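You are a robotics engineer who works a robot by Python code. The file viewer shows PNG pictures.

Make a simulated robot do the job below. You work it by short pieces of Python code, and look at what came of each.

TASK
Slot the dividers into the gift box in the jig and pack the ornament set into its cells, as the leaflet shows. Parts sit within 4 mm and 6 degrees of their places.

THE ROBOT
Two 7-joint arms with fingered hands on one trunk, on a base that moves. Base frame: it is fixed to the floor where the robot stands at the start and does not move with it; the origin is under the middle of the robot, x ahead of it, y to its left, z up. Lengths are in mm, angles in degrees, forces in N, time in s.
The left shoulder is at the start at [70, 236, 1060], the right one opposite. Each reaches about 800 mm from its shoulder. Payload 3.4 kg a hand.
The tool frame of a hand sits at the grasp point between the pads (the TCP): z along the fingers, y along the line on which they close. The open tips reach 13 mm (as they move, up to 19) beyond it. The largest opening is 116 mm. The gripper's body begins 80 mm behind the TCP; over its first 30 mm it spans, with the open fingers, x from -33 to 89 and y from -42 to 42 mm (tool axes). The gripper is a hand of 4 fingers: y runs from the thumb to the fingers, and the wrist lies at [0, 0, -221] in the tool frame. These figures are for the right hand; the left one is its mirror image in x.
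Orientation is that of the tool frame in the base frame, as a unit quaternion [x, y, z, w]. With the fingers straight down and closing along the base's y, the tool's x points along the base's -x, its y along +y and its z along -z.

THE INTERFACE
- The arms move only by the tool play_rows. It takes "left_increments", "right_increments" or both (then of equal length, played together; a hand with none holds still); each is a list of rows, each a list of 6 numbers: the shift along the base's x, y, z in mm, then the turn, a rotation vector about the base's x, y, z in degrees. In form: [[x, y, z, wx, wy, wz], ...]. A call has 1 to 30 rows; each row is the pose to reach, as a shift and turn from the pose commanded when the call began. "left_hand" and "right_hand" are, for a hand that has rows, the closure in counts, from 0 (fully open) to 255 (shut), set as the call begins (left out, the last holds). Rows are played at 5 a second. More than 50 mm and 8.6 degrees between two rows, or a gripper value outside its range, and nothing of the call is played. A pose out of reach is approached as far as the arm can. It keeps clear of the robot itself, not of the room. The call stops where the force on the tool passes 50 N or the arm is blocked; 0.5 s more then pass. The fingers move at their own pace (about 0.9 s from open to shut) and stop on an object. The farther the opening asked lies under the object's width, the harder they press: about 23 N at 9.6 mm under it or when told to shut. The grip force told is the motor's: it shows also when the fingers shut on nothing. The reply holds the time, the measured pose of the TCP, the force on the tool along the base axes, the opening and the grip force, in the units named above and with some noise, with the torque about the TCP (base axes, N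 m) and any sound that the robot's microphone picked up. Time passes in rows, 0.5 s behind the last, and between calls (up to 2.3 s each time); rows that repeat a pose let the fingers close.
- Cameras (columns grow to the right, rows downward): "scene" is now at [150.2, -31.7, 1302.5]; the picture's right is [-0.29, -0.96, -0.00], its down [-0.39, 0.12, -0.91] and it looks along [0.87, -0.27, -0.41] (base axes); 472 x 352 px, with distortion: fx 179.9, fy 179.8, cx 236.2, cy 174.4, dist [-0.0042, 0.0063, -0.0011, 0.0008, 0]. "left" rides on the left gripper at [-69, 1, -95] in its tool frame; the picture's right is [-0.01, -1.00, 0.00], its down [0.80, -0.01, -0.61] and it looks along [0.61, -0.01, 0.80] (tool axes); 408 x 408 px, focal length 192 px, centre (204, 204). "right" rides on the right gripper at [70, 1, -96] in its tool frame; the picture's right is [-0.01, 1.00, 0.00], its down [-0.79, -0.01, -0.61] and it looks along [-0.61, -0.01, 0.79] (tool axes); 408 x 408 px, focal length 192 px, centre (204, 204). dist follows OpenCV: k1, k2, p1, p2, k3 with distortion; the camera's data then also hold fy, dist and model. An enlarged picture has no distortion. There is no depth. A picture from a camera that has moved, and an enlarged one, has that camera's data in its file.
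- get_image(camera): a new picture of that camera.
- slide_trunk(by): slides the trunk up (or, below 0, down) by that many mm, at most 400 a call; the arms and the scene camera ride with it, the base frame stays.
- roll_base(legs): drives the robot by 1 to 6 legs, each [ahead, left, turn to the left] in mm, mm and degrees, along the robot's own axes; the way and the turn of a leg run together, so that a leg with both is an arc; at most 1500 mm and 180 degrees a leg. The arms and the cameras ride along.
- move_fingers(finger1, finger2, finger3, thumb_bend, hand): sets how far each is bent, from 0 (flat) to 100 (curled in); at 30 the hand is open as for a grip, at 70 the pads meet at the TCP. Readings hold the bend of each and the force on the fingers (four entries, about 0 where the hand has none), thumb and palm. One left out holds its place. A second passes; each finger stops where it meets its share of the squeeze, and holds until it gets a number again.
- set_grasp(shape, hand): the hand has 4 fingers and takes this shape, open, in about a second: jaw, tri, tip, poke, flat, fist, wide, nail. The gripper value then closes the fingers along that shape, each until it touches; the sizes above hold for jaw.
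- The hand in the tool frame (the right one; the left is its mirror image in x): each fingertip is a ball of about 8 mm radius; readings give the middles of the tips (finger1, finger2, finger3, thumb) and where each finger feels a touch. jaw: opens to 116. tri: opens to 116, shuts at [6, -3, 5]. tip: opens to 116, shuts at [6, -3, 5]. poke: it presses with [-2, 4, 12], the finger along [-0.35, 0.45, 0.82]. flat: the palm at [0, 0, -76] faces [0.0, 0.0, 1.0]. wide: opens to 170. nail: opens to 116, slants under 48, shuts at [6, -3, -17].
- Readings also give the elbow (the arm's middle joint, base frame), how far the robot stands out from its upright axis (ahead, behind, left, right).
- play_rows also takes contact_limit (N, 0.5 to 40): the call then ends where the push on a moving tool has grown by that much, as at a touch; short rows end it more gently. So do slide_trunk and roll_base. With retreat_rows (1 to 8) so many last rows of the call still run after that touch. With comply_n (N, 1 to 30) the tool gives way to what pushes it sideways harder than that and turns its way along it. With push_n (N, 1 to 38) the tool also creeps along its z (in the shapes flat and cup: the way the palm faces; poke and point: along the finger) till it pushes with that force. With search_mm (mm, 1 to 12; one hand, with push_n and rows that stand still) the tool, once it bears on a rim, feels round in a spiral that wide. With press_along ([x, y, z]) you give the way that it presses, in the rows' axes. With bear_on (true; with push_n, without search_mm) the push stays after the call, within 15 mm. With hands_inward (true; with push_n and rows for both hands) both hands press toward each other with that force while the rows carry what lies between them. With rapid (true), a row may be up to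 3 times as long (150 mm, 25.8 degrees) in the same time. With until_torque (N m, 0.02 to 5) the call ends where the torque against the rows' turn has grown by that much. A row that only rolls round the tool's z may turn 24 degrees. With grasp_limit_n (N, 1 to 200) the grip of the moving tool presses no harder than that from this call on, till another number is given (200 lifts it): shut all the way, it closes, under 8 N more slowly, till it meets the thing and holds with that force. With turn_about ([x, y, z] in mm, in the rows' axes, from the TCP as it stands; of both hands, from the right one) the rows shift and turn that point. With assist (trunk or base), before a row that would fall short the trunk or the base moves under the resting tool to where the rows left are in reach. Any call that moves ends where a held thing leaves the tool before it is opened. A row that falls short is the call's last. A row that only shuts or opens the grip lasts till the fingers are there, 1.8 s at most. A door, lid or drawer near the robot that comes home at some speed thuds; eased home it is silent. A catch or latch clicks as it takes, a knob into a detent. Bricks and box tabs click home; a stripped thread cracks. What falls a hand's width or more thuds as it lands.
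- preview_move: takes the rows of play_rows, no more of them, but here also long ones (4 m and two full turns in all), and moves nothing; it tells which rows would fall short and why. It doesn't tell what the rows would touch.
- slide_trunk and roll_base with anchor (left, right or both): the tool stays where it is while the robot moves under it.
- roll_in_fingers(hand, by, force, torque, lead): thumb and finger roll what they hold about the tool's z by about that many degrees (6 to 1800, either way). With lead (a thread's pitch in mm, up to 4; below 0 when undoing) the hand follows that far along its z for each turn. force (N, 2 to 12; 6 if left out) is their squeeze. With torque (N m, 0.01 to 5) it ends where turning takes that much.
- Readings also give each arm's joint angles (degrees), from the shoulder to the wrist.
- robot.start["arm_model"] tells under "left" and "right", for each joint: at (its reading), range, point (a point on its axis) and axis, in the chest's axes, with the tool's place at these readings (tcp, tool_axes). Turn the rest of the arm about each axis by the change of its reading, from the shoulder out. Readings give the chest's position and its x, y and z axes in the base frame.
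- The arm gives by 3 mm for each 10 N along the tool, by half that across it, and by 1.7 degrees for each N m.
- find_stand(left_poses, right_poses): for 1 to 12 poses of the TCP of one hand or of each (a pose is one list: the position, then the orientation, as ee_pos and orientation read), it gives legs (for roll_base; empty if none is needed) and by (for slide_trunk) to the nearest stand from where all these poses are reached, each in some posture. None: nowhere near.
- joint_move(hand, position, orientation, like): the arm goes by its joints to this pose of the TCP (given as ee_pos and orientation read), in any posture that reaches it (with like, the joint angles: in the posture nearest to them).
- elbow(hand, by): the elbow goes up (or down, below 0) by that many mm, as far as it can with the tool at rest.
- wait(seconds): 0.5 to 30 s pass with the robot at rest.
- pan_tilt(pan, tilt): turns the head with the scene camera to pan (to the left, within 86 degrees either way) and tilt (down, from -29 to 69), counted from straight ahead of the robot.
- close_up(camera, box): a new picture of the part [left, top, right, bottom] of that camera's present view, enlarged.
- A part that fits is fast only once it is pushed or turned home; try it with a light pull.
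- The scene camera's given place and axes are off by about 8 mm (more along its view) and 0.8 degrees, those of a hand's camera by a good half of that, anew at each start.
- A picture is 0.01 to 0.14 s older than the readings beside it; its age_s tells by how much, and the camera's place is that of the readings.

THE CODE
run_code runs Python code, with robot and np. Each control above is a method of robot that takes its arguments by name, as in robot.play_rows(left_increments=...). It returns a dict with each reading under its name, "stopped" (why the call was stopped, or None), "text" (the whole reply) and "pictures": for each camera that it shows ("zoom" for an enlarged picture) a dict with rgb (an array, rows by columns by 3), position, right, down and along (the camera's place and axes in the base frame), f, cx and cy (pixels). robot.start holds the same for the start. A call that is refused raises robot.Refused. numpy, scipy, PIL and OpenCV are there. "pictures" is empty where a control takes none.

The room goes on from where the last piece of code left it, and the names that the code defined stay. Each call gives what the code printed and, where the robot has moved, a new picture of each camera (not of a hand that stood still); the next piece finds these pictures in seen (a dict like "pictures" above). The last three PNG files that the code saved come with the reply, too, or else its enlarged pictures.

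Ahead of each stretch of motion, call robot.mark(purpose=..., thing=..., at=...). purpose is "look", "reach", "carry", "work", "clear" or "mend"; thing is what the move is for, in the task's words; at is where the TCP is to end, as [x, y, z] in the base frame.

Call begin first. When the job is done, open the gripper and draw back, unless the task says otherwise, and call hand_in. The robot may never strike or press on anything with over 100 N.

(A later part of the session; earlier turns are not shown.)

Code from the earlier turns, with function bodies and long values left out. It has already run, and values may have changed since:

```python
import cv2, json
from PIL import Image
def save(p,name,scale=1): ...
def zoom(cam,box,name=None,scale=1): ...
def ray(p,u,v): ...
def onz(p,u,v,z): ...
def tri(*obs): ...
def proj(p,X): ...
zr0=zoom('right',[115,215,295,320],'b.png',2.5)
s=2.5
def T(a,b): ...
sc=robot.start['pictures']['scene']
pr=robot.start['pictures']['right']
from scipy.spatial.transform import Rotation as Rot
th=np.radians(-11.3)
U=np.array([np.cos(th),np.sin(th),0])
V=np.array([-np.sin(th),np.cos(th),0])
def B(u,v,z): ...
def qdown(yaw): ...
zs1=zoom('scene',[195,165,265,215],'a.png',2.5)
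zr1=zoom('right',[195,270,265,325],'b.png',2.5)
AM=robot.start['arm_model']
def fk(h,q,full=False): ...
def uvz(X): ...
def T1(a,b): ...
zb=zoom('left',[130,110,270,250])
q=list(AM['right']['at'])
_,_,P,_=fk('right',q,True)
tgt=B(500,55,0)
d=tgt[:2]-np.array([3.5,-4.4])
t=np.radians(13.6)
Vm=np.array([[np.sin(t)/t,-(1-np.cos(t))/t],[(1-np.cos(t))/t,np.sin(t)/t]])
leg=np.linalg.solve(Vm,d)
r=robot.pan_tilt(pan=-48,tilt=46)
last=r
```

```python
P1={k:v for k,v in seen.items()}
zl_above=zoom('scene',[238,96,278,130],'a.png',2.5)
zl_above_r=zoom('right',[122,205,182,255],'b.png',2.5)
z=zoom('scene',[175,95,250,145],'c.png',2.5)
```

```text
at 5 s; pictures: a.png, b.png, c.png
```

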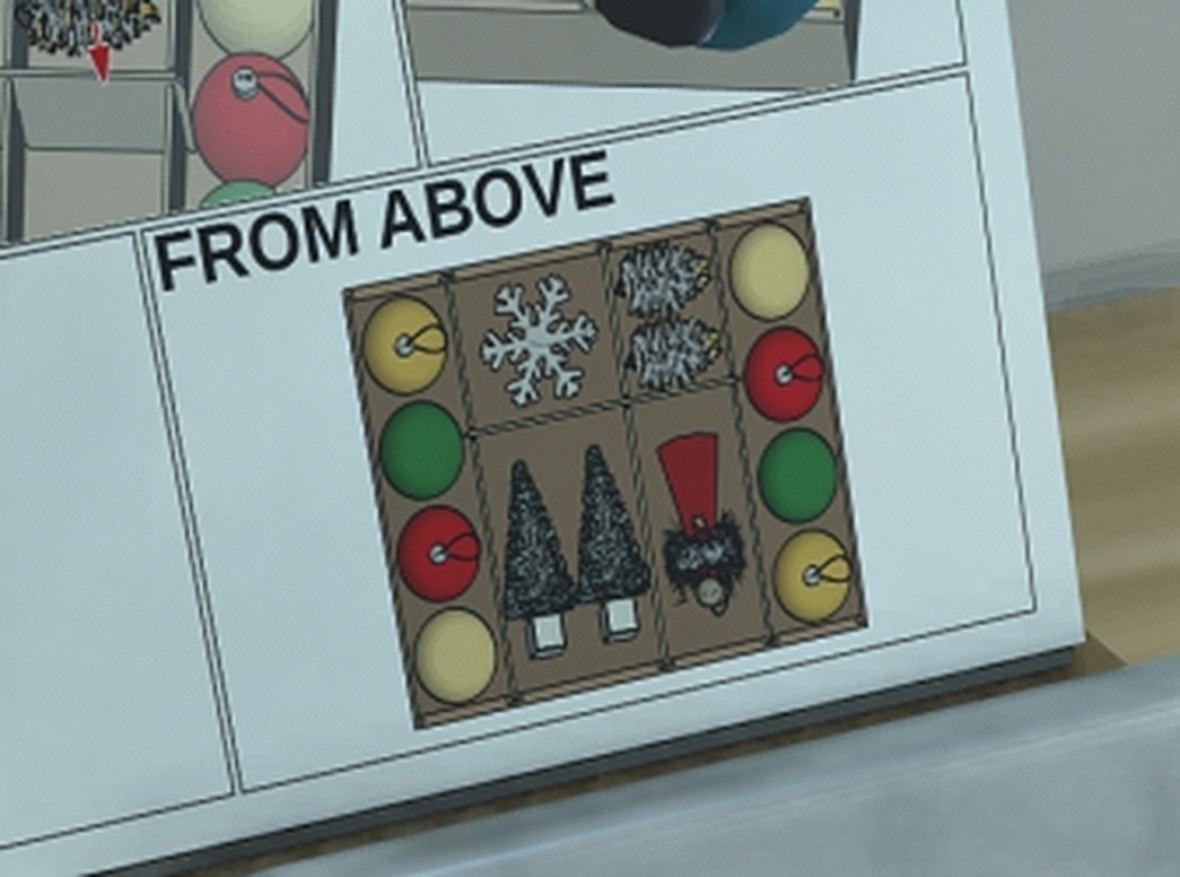

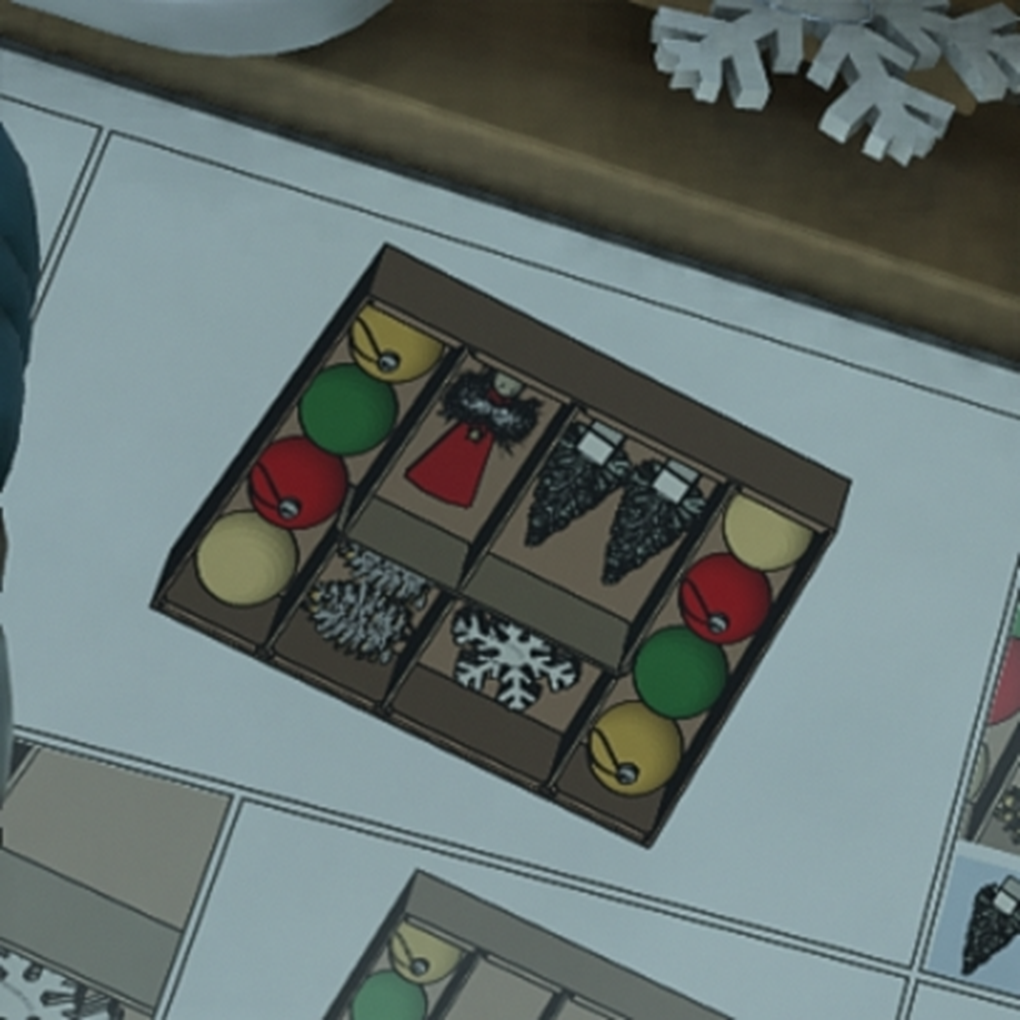

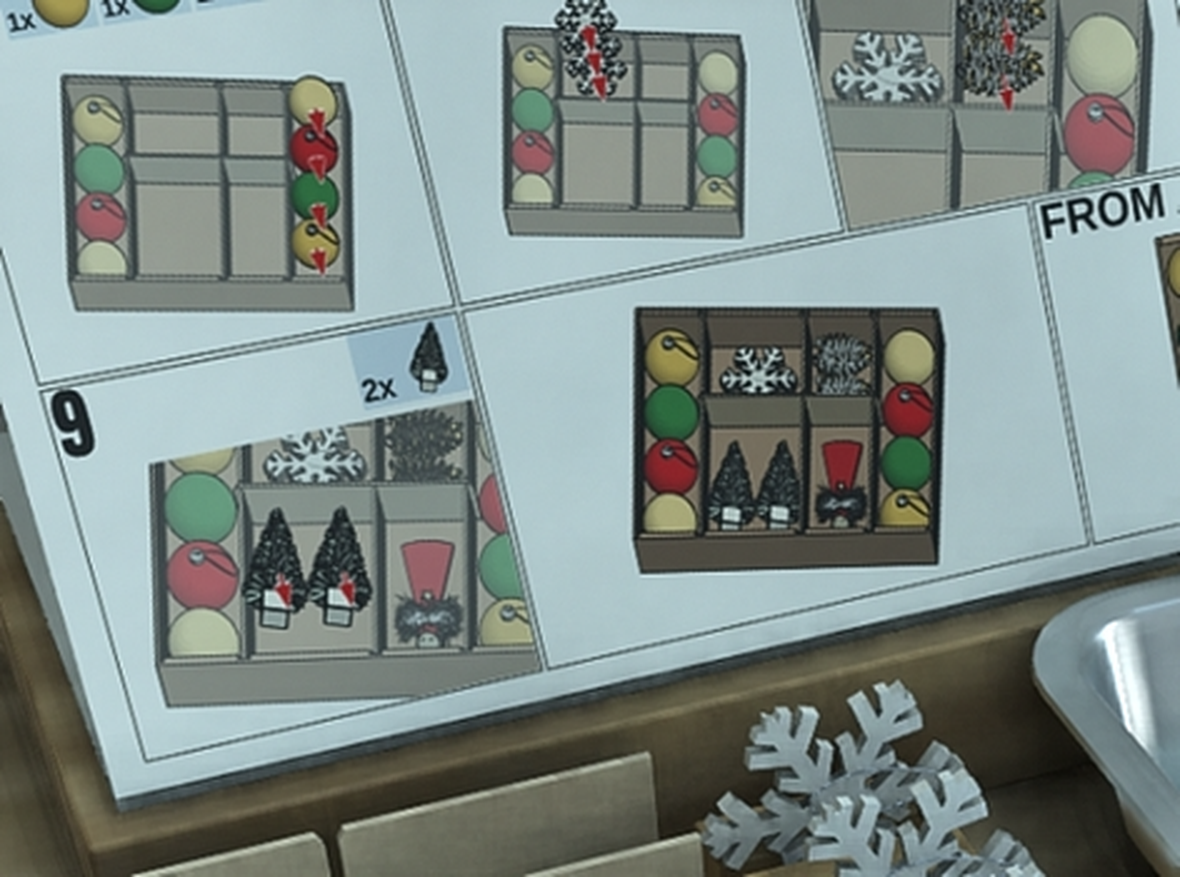

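```python
S_rack=zoom('scene',[155,128,250,198],'a.png',2.5)
R_rack=zoom('right',[155,140,285,250],'b.png',2.5)
L_rack=zoom('left',[290,0,408,150],'c.png',2.5)
```

```text
at 5 s; pictures: a.png, b.png, c.png
```

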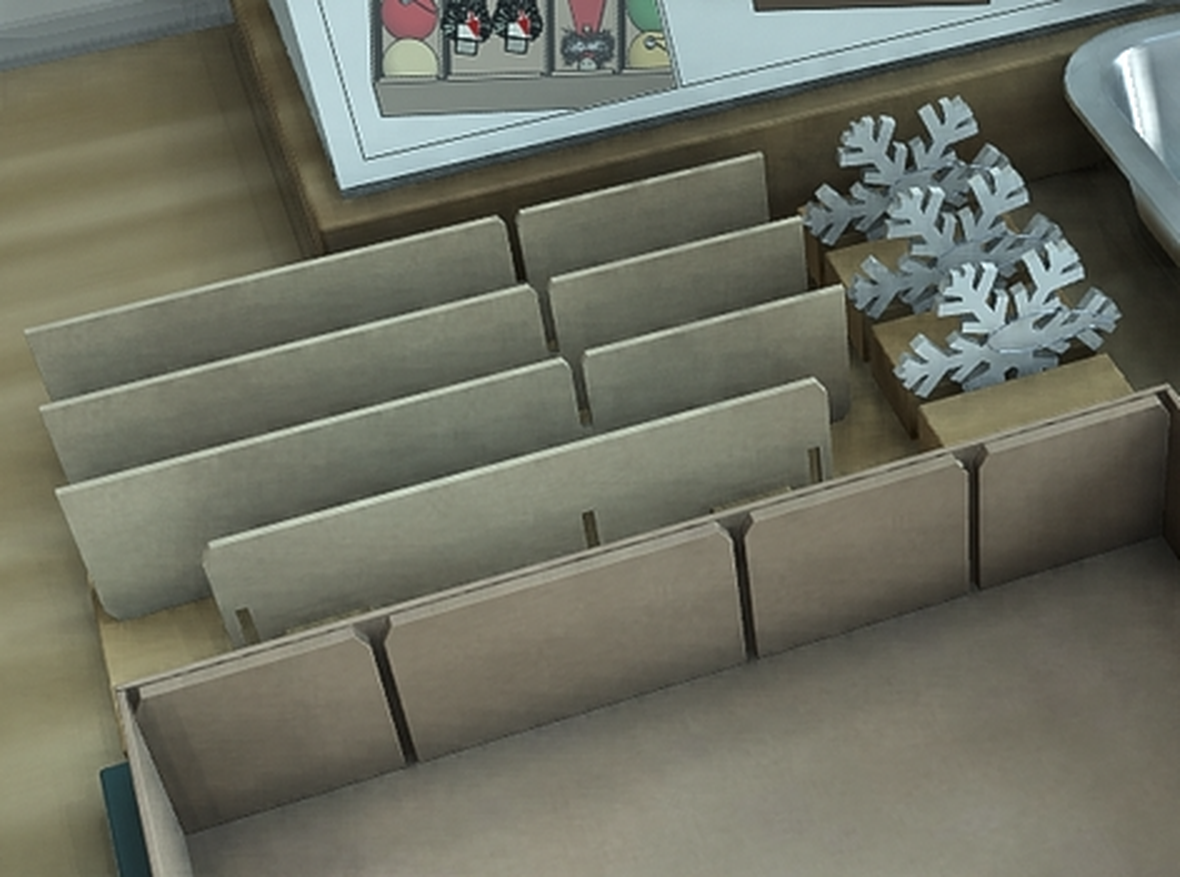

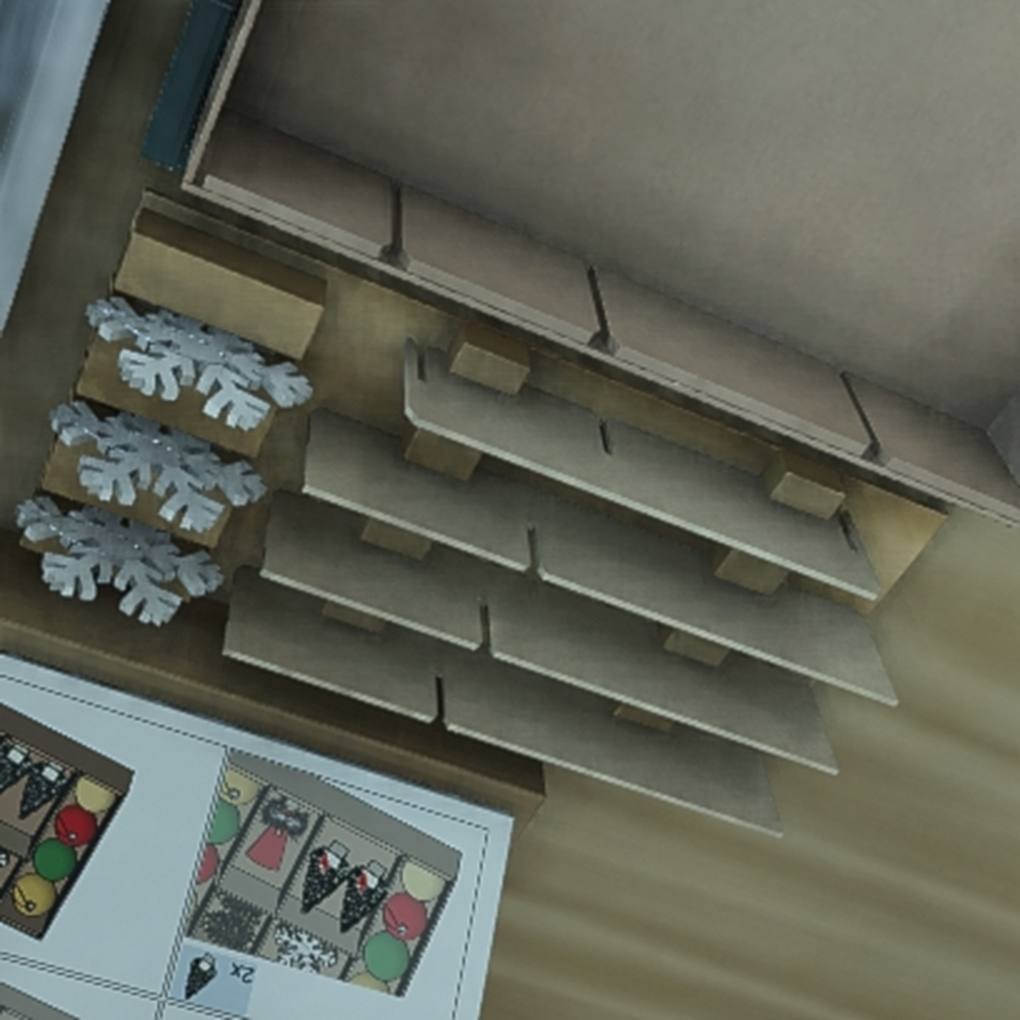

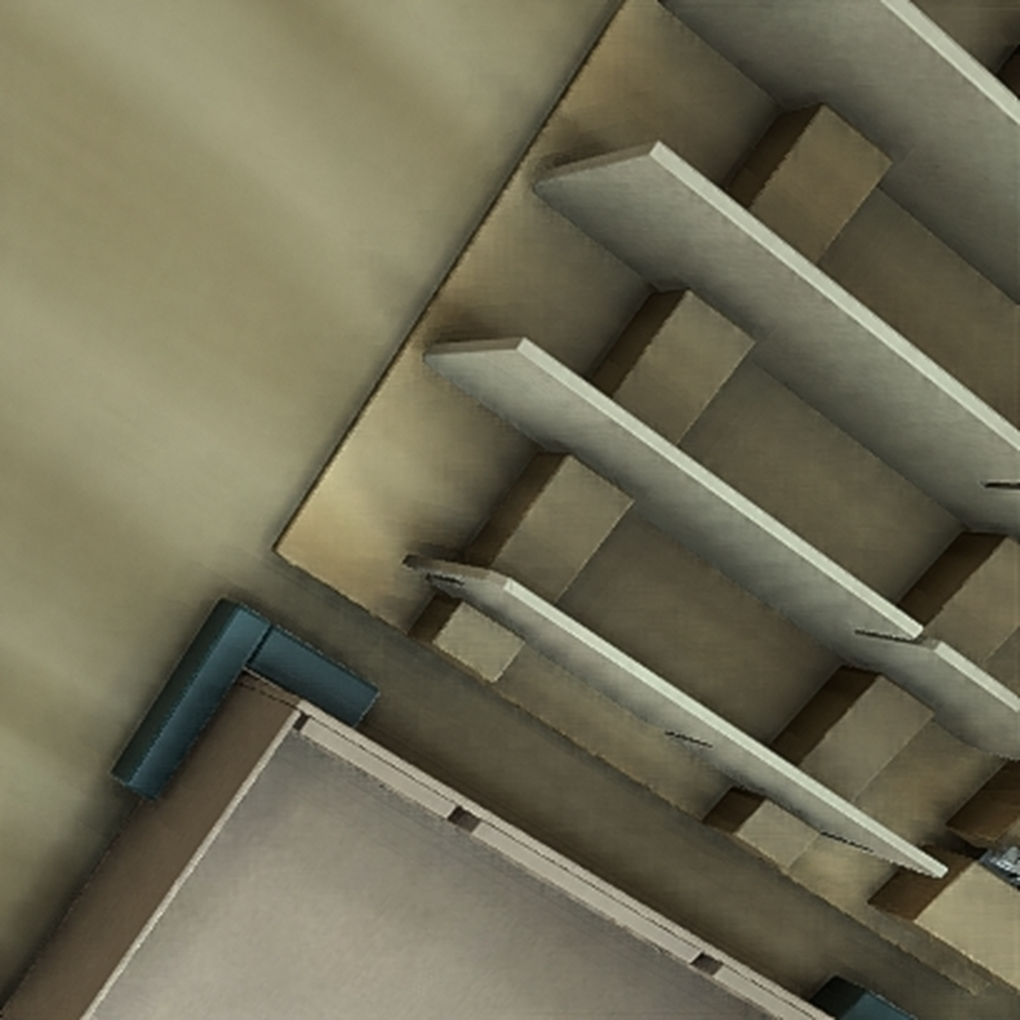

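```python
S_box=zoom('scene',[155,155,300,275],'a.png',2.5)
R_box=zoom('right',[170,5,370,205],'b.png',2.5)
L_box=zoom('left',[218,70,408,260],'c.png',2.5)
```

```text
at 5 s; pictures: a.png, b.png, c.png
```

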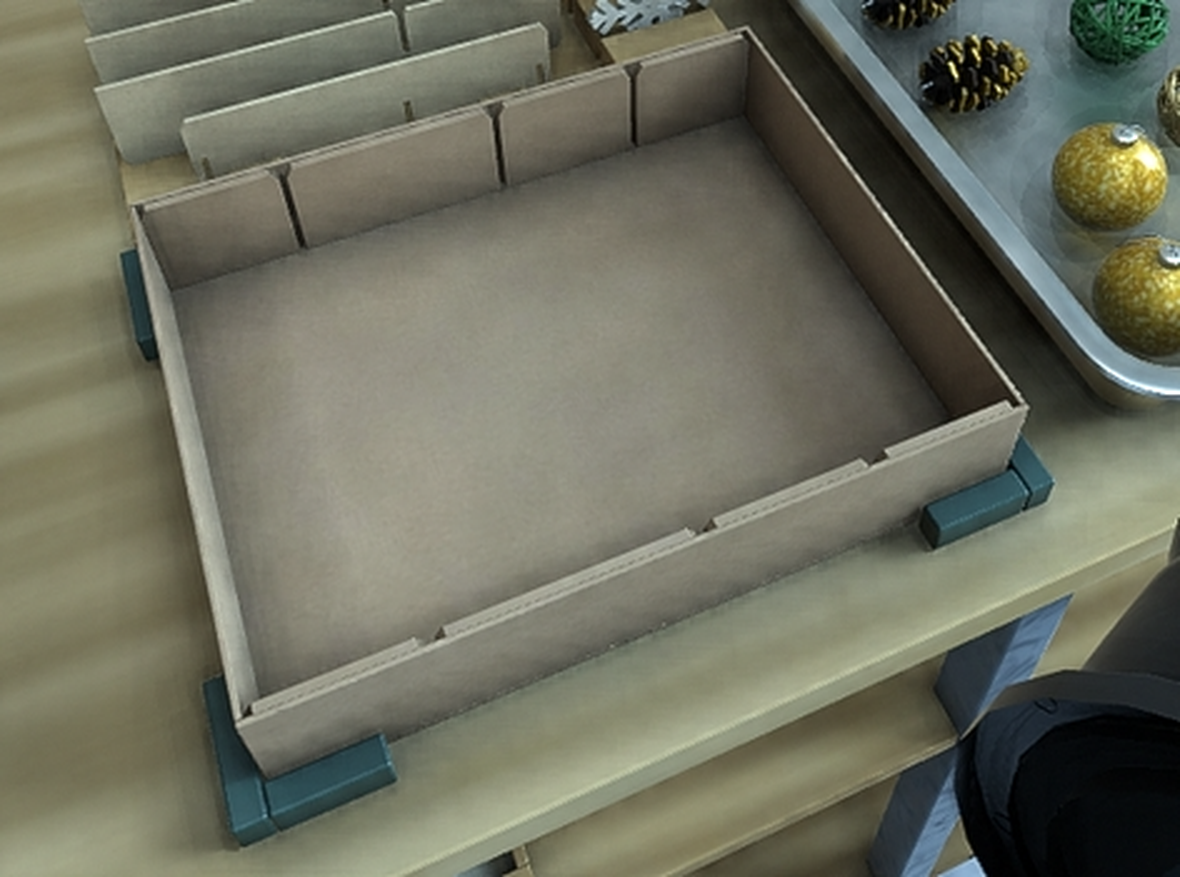

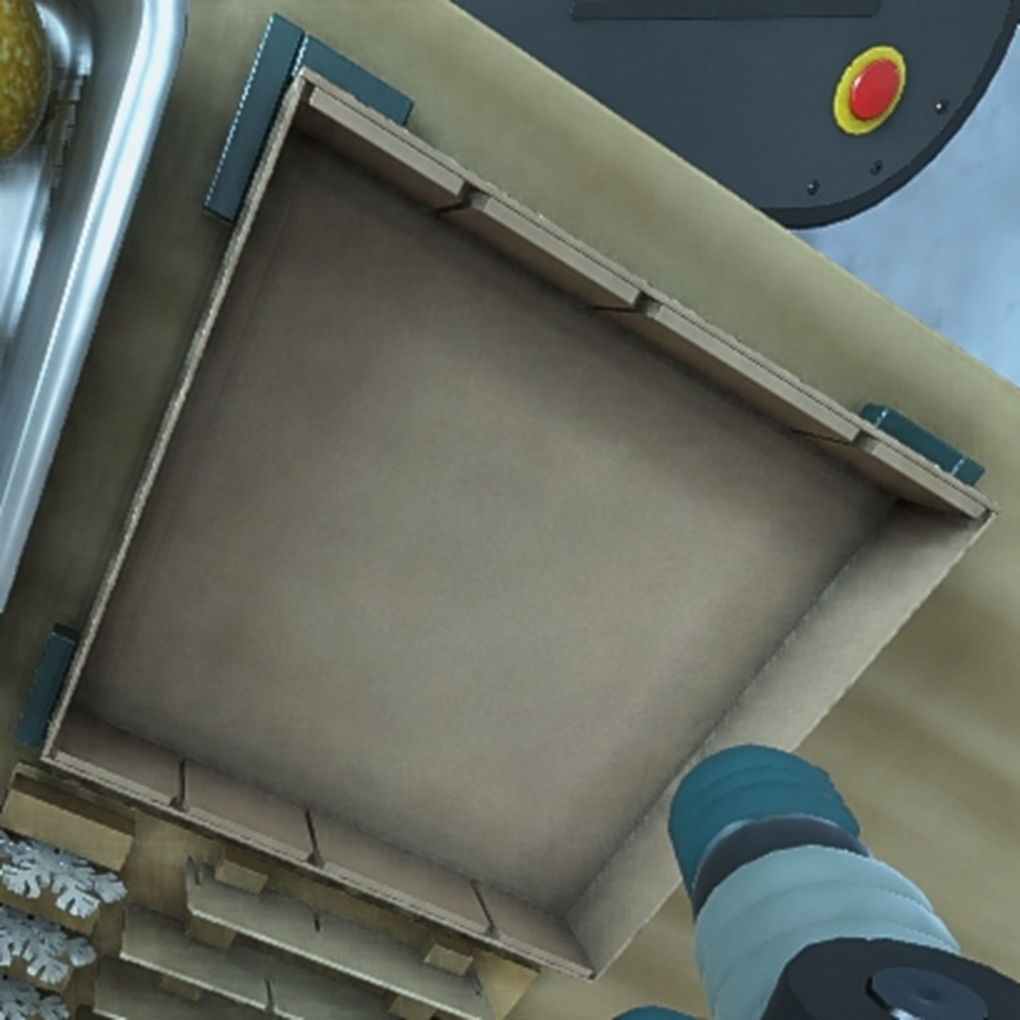

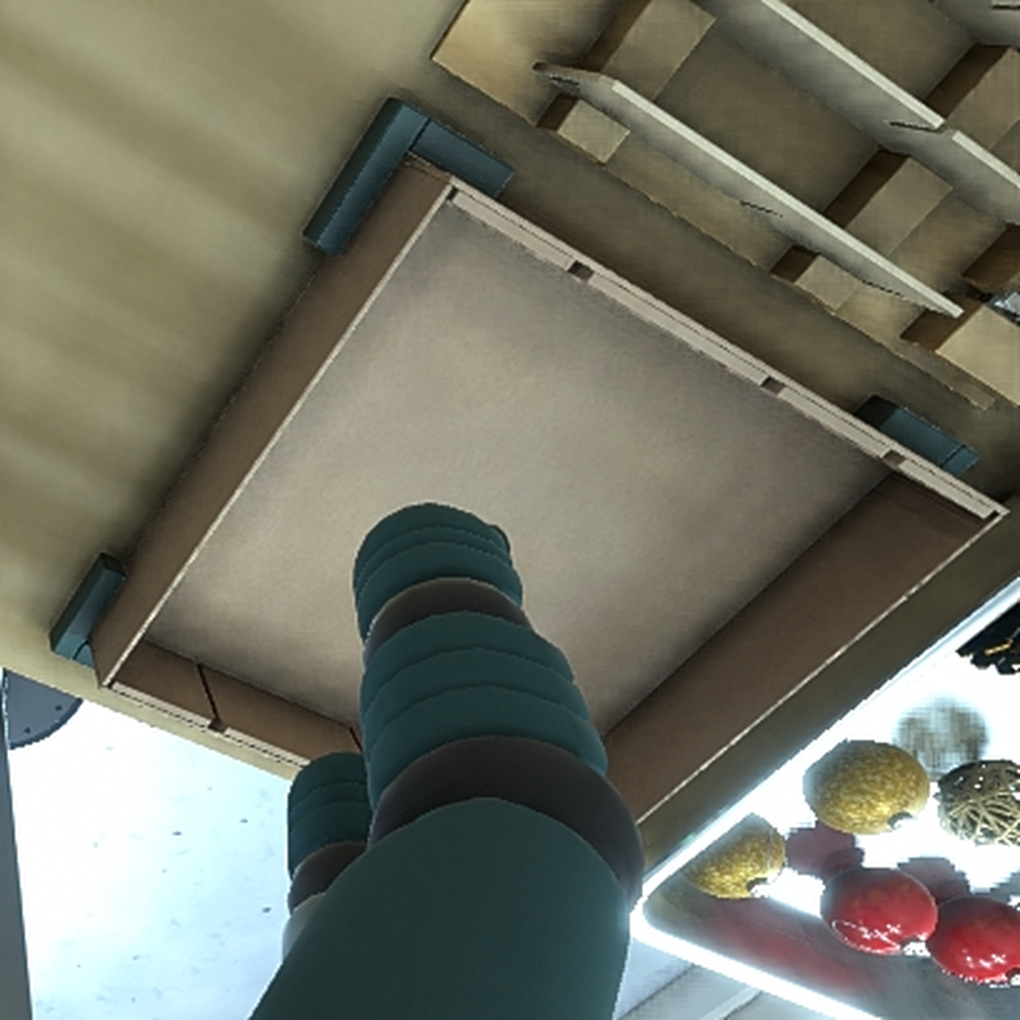

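```python
from scipy.optimize import least_squares
OBS=[]  # (cam, view, pic, name, u, v, sigma_px)
def add(cam,view,pic,d,s=2.5,sig=0.8):
    for n,(x,y) in d.items(): OBS.append((cam,view,pic,n,x/s,y/s,sig))
add('scene','s1',S_box,dict(FL=(237,722),FR=(1029,407),BR=(746,27),BL=(131,207)))
add('right','r1',R_box,dict(FR=(303,67),FL=(1000,512),BL=(594,981),BR=(41,762)))
add('left','l1',L_box,dict(BL=(451,177),BR=(1009,512),FL=(104,686),CR=(958,312)))
add('scene','s1',S_rack,dict(BL=(116,689),BR=(1171,385),s1=(409,764),s2=(752,659),s3=(975,589),D3L=(25,330),D3R=(763,153),D2L=(41,408),D2R=(803,217),D1L=(56,490),D1R=(843,286),CL=(209,544),CR=(813,379),leafBL=(341,190)))
add('right','r1',R_rack,dict(BR=(182,187),s3=(397,183),s2=(591,266),s1=(844,371),D3L=(781,834),D3R=(223,653),D2L=(837,771),D2R=(261,574),D1L=(897,704),D1R=(303,490),CL=(873,597),CR=(414,424),leafBL=(513,817)))
add('left','l1',L_rack,dict(BL=(301,701),D1L=(524,341),D2L=(656,146),CL=(508,583),CR=(943,873)))
add('scene','s0',zs1,dict(BR=(977,320),s3=(795,475),s2=(595,486),s1=(309,499),CR=(699,279),D1R=(747,231),D2R=(736,190),D3R=(724,151),D1L=(111,258),FL=(46,765),FR=(1145,701),BL=(109,356),leafBL=(387,130)),sig=1.0)
add('right','r0',zr1,dict(BR=(200,483),s3=(409,316),s2=(631,340),s1=(942,371),CR=(476,582),D1R=(372,634),D2R=(346,691)),sig=1.0)
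add('right','r0',zr0,dict(FR=(607,475)),sig=1.0)
CAL={c:np.zeros(6) for c in ('scene','right','left')}; VOFF={}; PTS={}
def camM(p):
    M=np.array([p['right'],p['down'],p['along']],float).T
    u_,_,vt=np.linalg.svd(M); return u_@vt
def fix(p,cam,view=None,cal=None,vo=None):
    c=CAL[cam] if cal is None else cal
    if vo is None: vo=VOFF.get(view,np.zeros(6))
    M=camM(p); M2=Rot.from_rotvec(np.radians(vo[3:])).as_matrix()@M@Rot.from_rotvec(np.radians(c[3:])).as_matrix()
    q=dict(p); q['position']=np.array(p['position'])+M@c[:3]+vo[:3]; q['right'],q['down'],q['along']=M2.T
    return q
for p in (S_box,S_rack,P1['scene'],R_box,R_rack,P1['right']): print(p['position'],np.round(p['along'],4).tolist())
def bundle(verbose=True,extra=None):
    names=sorted({o[3] for o in OBS}); views=sorted({o[1] for o in OBS}); cams=['scene','right','left']
    for n in names:
        if n not in PTS:
            ob=[(fix(o[2],o[0],o[1]),o[4],o[5]) for o in OBS if o[3]==n]
            PTS[n]=tri(*ob)[0]
    x0=np.concatenate([CAL[c] for c in cams]+[VOFF.get(v,np.zeros(6)) for v in views]+[PTS[n] for n in names])
    groups={}
    for o in OBS: groups.setdefault(id(o[2]),[]).append(o)
    def un(x):
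        C={c:x[6*i:6*i+6] for i,c in enumerate(cams)}; k=18
        Vv={v:x[k+6*i:k+6*i+6] for i,v in enumerate(views)}; k+=6*len(views)
        Pn={n:x[k+3*i:k+3*i+3] for i,n in enumerate(names)}
        return C,Vv,Pn
    def res(x):
        C,Vv,Pn=un(x); r=[]
        for g in groups.values():
            q=fix(g[0][2],g[0][0],cal=C[g[0][0]],vo=Vv[g[0][1]])
            uv=proj(q,np.array([Pn[o[3]] for o in g]))
            r.append(((uv-np.array([[o[4],o[5]] for o in g]))/np.array([[o[6]] for o in g])).ravel())
        r.append(C['scene']/np.array([5,5,8,.6,.6,.6]))
        for c in ('right','left'): r.append(C[c]/np.array([3,3,4,.35,.35,.35]))
        for v in views: r.append(Vv[v]/(np.array([2,2,1,.15,.15,.25]) if v[1:]=='0' else np.array([.6,.6,.6,.12,.12,.12])))
        if extra: r.append(extra(C,Vv,Pn))
        return np.concatenate(r)
    sol=least_squares(res,x0,loss='soft_l1',f_scale=2.0)
    C,Vv,Pn=un(sol.x); CAL.update(C); VOFF.update(Vv); PTS.update(Pn)
    if verbose:
        r=sol.fun; k=0
        for g in groups.values():
            for o in g:
                if np.hypot(r[k],r[k+1])>2.5: print('res',o[1],o[3],r[k:k+2])
                k+=2
        print('rms',np.sqrt(np.mean(r[:k]**2)))
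        for c in cams: print(c,np.round(C[c],2).tolist())
        for v in views: print(v,np.round(Vv[v],2).tolist())
    return sol
sol=bundle()
for n in sorted(PTS): print(n,uvz(PTS[n]))
```

```text
[ 619.9  -78.4 1265.6] [0.5707, -0.391, -0.722]
[ 619.9  -78.4 1265.6] [0.5707, -0.391, -0.722]
[ 619.9  -78.4 1265.6] [0.5707, -0.391, -0.722]
[ 822.2 -366.7 1241.9] [0.5907, 0.1425, -0.7943]
[ 822.2 -366.7 1241.9] [0.5907, 0.1425, -0.7943]
[ 822.2 -366.7 1241.9] [0.5907, 0.1425, -0.7943]
rms 0.4896019878055134
scene [-0.62, -0.34, 9.9, 0.34, -0.1, -0.51]
right [1.52, -3.78, -1.99, 0.1, -0.13, -0.18]
left [1.56, -1.24, -6.74, 0.51, 0.03, -0.17]
l1 [0.12, -0.03, 0.06, 0.02, -0.05, 0.02]
r0 [0.16, 0.11, 0.2, -0.0, -0.03, 0.17]
r1 [-0.15, 0.02, -0.12, -0.03, 0.02, -0.03]
s0 [0.17, -0.06, 0.21, 0.02, -0.04, 0.02]
s1 [-0.0, 0.01, -0.09, -0.02, 0.02, 0.02]
BL [1040.3  102.2  852.3]
BR [1043.8 -180.8  853.5]
CL [1083.3   73.7  851.1]
CR [1085.2  -91.4  851.7]
D1L [1119.   108.1  851.5]
D1R [1121.7 -112.8  851.6]
D2L [1154.9  108.4  850.9]
D2R [1156.9 -112.6  852.1]
D3L [1191.   108.9  850.9]
D3R [1193.6 -112.   851.4]
FL [814.4  98.8 853.6]
FR [ 816.6 -183.6  855. ]
leafBL [1223.2   13.2  851.7]
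s1 [1035.3   41.8  801.7]
s2 [1036.8  -52.9  801.5]
s3 [1037.6 -119.7  801.7]
at 5 s; pictures: none, as the robot has not moved
```

```python
def setframe():
    global U,V,O,th
    c=np.array([PTS[n] for n in ('FL','FR','BR','BL')]); O=c.mean(0); O[2]=0
    a=(c[3]-c[0])+(c[2]-c[1]); b=(c[0]-c[1])+(c[3]-c[2])
    th=np.arctan2(a[1]-b[0],a[0]+b[1]); U=np.array([np.cos(th),np.sin(th),0]);V=np.array([-np.sin(th),np.cos(th),0])
setframe(); print(O,np.degrees(th))
def B(u,v,z): return O+U*u+V*v+np.array([0,0,z])
def uvz(X): X=np.asarray(X)-O; return np.stack([X@U,X@V,X[...,2]],-1)
for n in sorted(PTS): print(n,uvz(PTS[n]))
zl=zoom('scene',[247,102,273,127],'b.png',2.5)
def rect(z,corners,name,k=4):
    im=np.asarray(z['rgb']).astype(np.uint8)
    W,H=283,226.5; m=10
    dst=np.array([[m,m],[m+W,m],[m+W,m+H],[m,m+H]])*k
    Hm=cv2.getPerspectiveTransform(np.float32(np.array(corners)/2.5-0.5),np.float32(dst-0.5))
    out=cv2.warpPerspective(im,Hm,(int((W+2*m)*k),int((H+2*m)*k)),flags=cv2.INTER_LANCZOS4)
    out=np.clip(255*(out/255.)**0.7,0,255).astype(np.uint8)
    for v in range(-140,141,20):
        x=int((m+W/2-v)*k); cv2.line(out,(x,0),(x,14),(255,0,0),1); cv2.putText(out,str(v),(x-14,28),0,0.45,(200,0,0),1)
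    for u in range(-100,101,20):
        y=int((m+H/2-u)*k); cv2.line(out,(0,y),(10,y),(255,0,0),1); cv2.putText(out,str(u),(8,y+4),0,0.4,(200,0,0),1)
    Image.fromarray(out).save(name); return out
LEAF=rect(zl_above,[(343,290),(809,196),(868,626),(416,729)],'a.png')
```

```text
[ 902.8 -222.1    0. ] -10.624161676002142
BL [113.2 141.7 852.3]
BR [ 113.4 -141.3  853.5]
CL [155.8 112.7 851.1]
CR [155.8 -52.4 851.7]
D1L [191.9 146.7 851.5]
D1R [192.  -74.3 851.6]
D2L [227.8 146.6 850.9]
D2R [227.2 -74.4 852.1]
D3L [263.9 146.6 850.9]
D3R [264.  -74.2 851.4]
FL [-112.7  141.   853.6]
FR [-113.8 -141.4  855. ]
leafBL [295.   50.6 851.7]
s1 [107.4  81.4 801.7]
s2 [107.9 -13.4 801.5]
s3 [107.8 -80.1 801.7]
at 5 s; pictures: b.png, a.png
```

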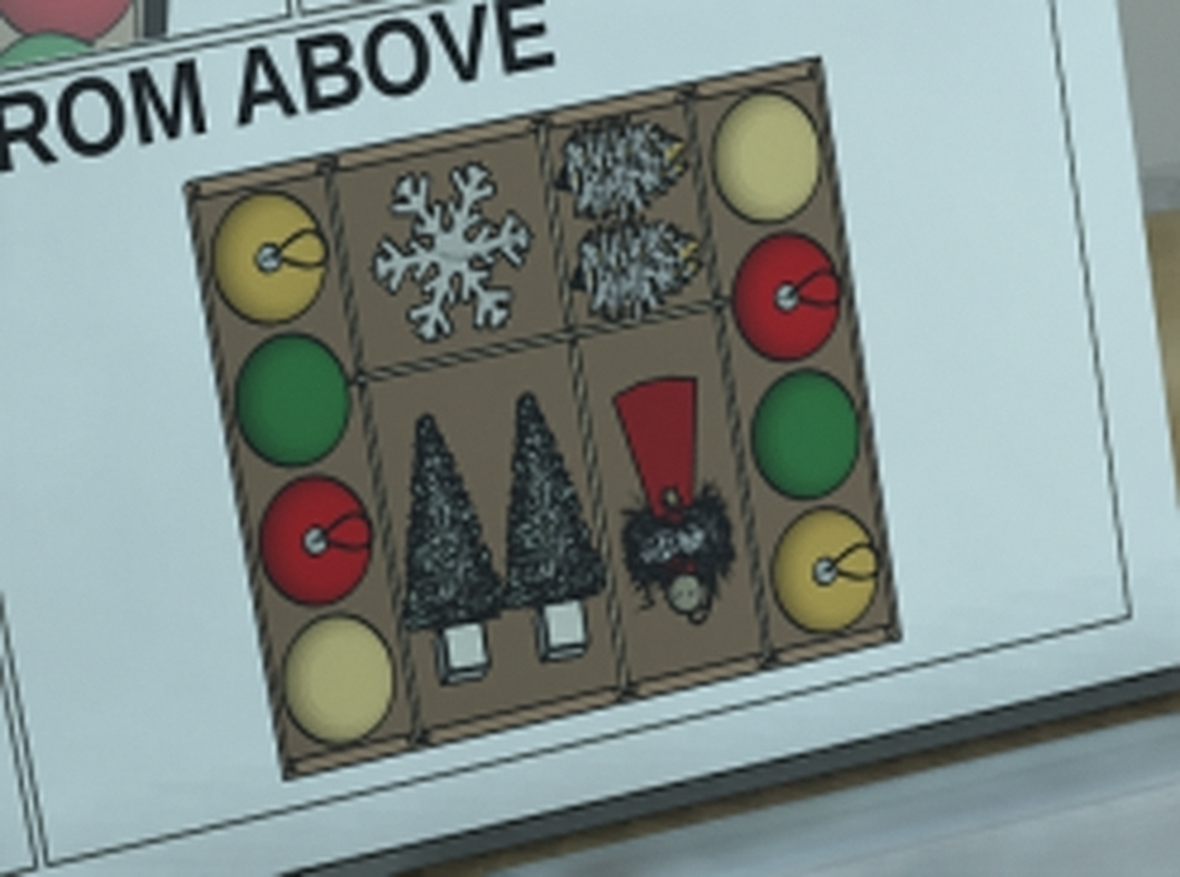

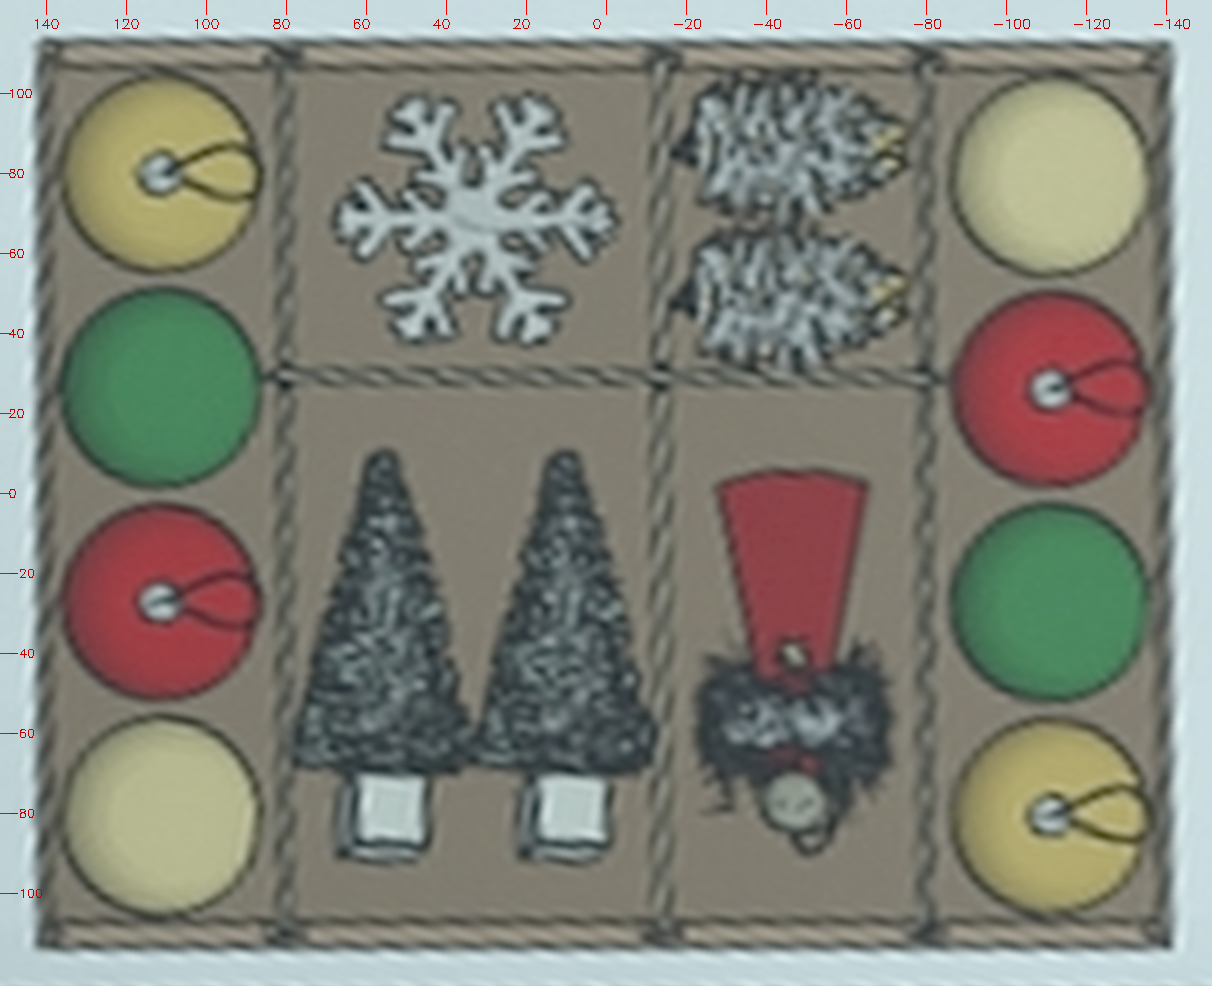

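```python
S_tray=zoom('scene',[245,122,365,212],'a.png',2.5)
R_tray=zoom('right',[5,0,195,190],'b.png',2.5)
R_tray2=zoom('right',[28,78,158,188],'c.png',2.5)
```

```text
at 5 s; pictures: a.png, b.png, c.png
```

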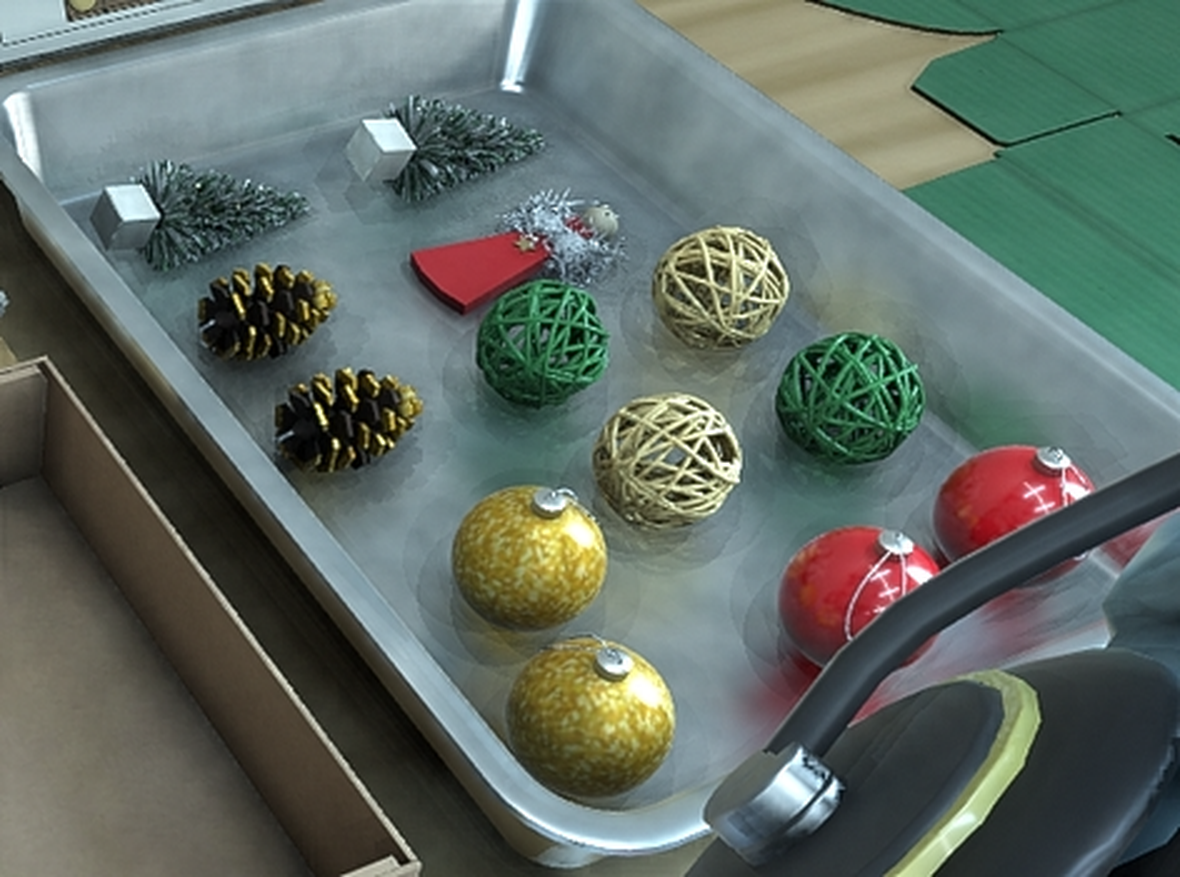

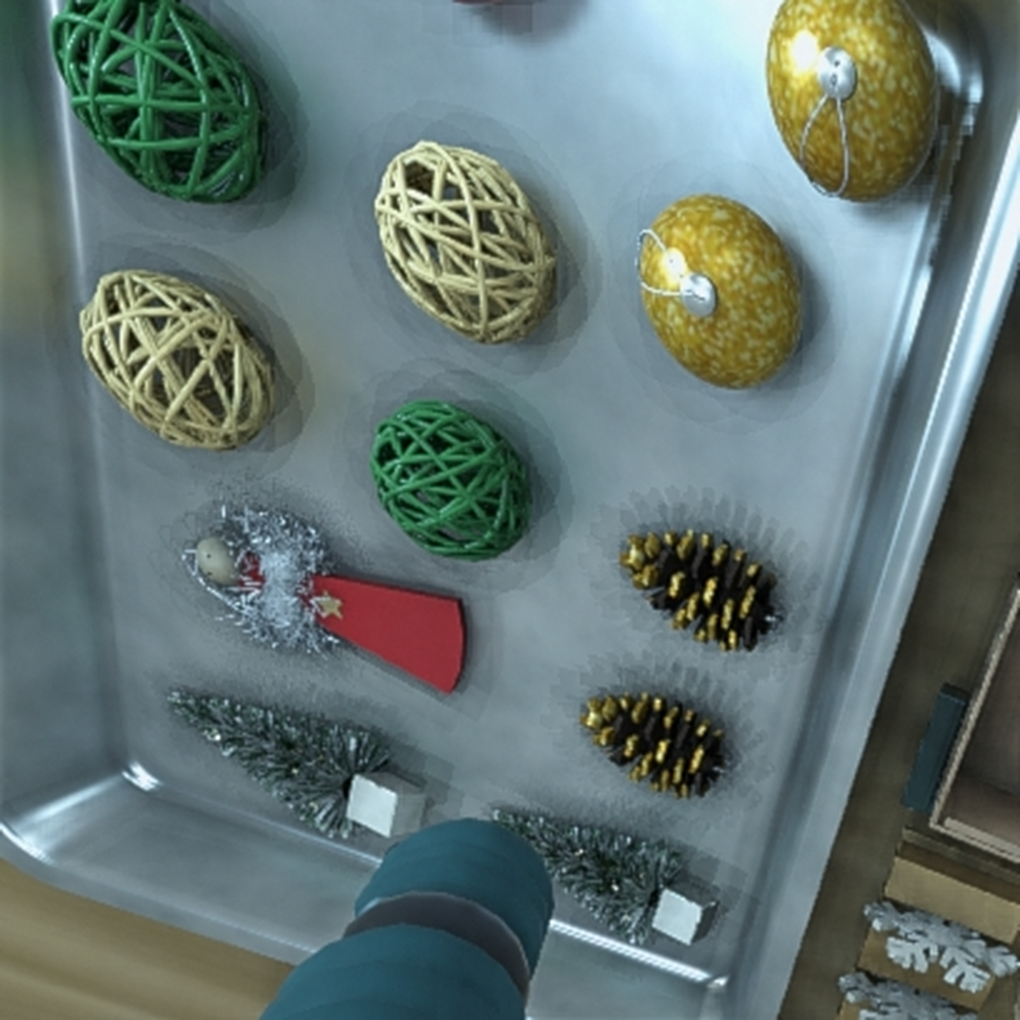

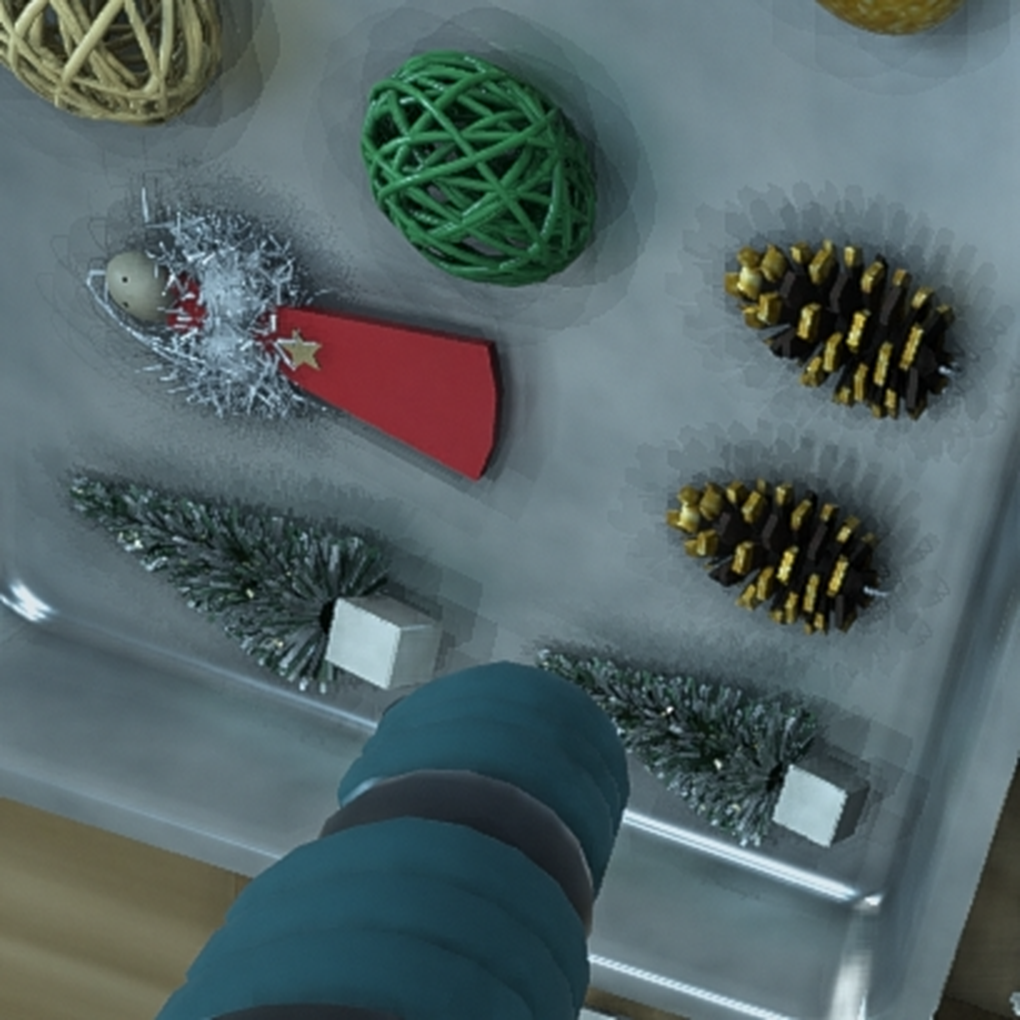

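```python
from scipy.spatial.transform import Slerp
RD=Rot.from_quat([0,1,0,0])
def Rb(): return Rot.from_euler('z',th)
def Ry(yaw,tu=0,tv=0):
    # fingers down, yaw in the box frame, then tilted about box u and v axes (degrees)
    return Rb()*Rot.from_rotvec(np.radians([tu,tv,0]))*Rot.from_euler('z',yaw,degrees=True)*RD
def cur(r=None,h='right'):
    r=r or last
    return np.array(r[h+'_ee_pos'],float),Rot.from_quat(r[h+'_orientation'])
def ypr(R):
    M=(Rb().inv()*R).as_matrix(); z=M[:,2]; y=M[:,1]
    return np.array([np.degrees(np.arctan2(-y[0],y[1])), np.degrees(np.arctan2(z[1],-z[2])), np.degrees(np.arctan2(-z[0],-z[2]))])
def show(r,h='right'):
    p,R=cur(r,h)
    print('t',r['clock'],'uvz',uvz(p),'yaw,tu,tv',np.round(ypr(R),1),'F',uvzv(r[h+'_force']),'M',np.round(uvzv(r[h+'_moment'])*1000),'gap',r[h+'_finger_gap'],'grip',r[h+'_gripper_force'],'stop:',r['stopped'])
    print('   tips',np.array(r[h+'_fingertips']).tolist(),'ff',r[h+'_finger forces'],'q',np.round(r[h+'_joint angles']).tolist(),'elb',uvz(r[h+'_elbow']))
    ex=[l for l in r['text'].split('\n') if not any(l.startswith(k) for k in ('left_','right_','clock','trunk travel','robot x','stands out','chest','head pan'))]
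    ex+=[l for l in r['text'].split('\n') if l.startswith(h+'_') and l.split(':')[0] not in robot.start]
    if ex: print('   ',ex)
def uvzv(F): F=np.array(F,float); return np.array([F@U,F@V,F[2]])
def mkrows(wps,v=40,w=7.5,h='right',blend=25,ease=True,start=None):
    p0,R0=start or cur(h=h)
    Ps=[p0];Rs=[R0]
    for p,R in wps: Ps.append(B(*p)); Rs.append(Rs[-1] if R is None else R)
    # dense path, parameter = rows needed at full speed
    L=[max(np.linalg.norm(Ps[i+1]-Ps[i])/v,np.degrees((Rs[i+1]*Rs[i].inv()).magnitude())/w,1e-3) for i in range(len(Ps)-1)]
    S=np.concatenate([[0],np.cumsum(L)]); Ps=np.array(Ps); sl=Slerp(S,Rot.concatenate(Rs))
    def pos(s_): return np.array([np.interp(s_,S,Ps[:,k]) for k in range(3)])
    tot=S[-1]; ramp=1.5 if ease else 0
    n=max(1,int(np.ceil(tot+ramp)))
    tt=np.linspace(0,n,2001); vel=np.minimum(1,np.minimum(tt,n-tt)/max(min(ramp,n/2),1e-6)) if ease else np.ones_like(tt)
    cs=np.concatenate([[0],np.cumsum((vel[1:]+vel[:-1])/2)]); cs=cs/cs[-1]*tot
    rows=[]
    for i in range(1,n+1):
        s_=min(np.interp(i,tt,cs),tot); b=min(blend/v,s_,tot-s_)
        p=np.mean([pos(x) for x in np.linspace(s_-b,s_+b,9)],0)
        R=sl(s_)
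        rows.append([float(x) for x in np.concatenate([p-p0,np.degrees((R*R0.inv()).as_rotvec())])])
    return rows
def go(wps,grip=None,v=40,w=7.5,h='right',blend=25,ease=True,hold=0,pre=0,quiet=False,**kw):
    global last
    rows=mkrows(wps,v,w,h,blend,ease); rows=[[0.]*6]*pre+rows+[rows[-1]]*hold
    a={h+'_increments':rows}
    if grip is not None: a[h+'_hand']=int(grip)
    last=robot.play_rows(**a,**kw)
    if not quiet: show(last,h)
    return last
def prev(wps,h='right',**k):
    print(robot.preview_move(**{h+'_increments':mkrows(wps,h=h,**k)})['text'])
def mark(purpose,thing,p): robot.mark(purpose=purpose,thing=thing,at=[round(float(x),1) for x in B(*p)])
show(last)
wps=[((150,-20,985),Ry(75)),((192,7,900),Ry(90))]
prev(wps)
mark('reach','first long divider',(192,7,842))
go(wps,grip=218)
```

```text
t 5.0 uvz [  10.3 -129.7 1145. ] yaw,tu,tv [24.3  0.   0.3] F [-0.5  0.2  0.1] M [ -8. -12. -10.] gap 116.1 grip 0.0 stop: None
   tips [[19.1, 65.5, 4.7], [-18.8, 65.9, 4.8], [-19.1, -66.4, 5.8], [20.2, -65.8, 4.8]] ff [0.0, 0.0, 0.1, 0.1, 0.1, 0.1] q [21.0, 136.0, 4.0, 99.0, -40.0, 107.0, 100.0] elb [-237.9 -272.6 1259.6]
every row is in reach
right fingertips at the last pose, as now bent (base frame): [[1024.0, -256.0, 896.0], [1031.0, -219.0, 896.0], [1161.0, -243.0, 896.0], [1154.0, -281.0, 896.0]]
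t 8.5 uvz [191.7   6.8 901.3] yaw,tu,tv [89.9  0.1 -0.1] F [0.5 0.5 0.2] M [ -6. -22. -10.] gap 16.7 grip 0.0 stop: None
   tips [[18.4, 17.1, 4.5], [-19.1, 16.1, 4.1], [-18.9, -17.0, 5.2], [18.8, -15.9, 5.2]] ff [0.1, 0.0, 0.1, 0.1, 0.0, 0.0] q [-44.0, 138.0, 30.0, 82.0, -53.0, 73.0, 41.0] elb [ -50.3 -170.4 1193. ]
    ["right joints allow a turn about the tool's z of: [130.0, -220.0]"]
at 9 s; pictures: scene, right
```

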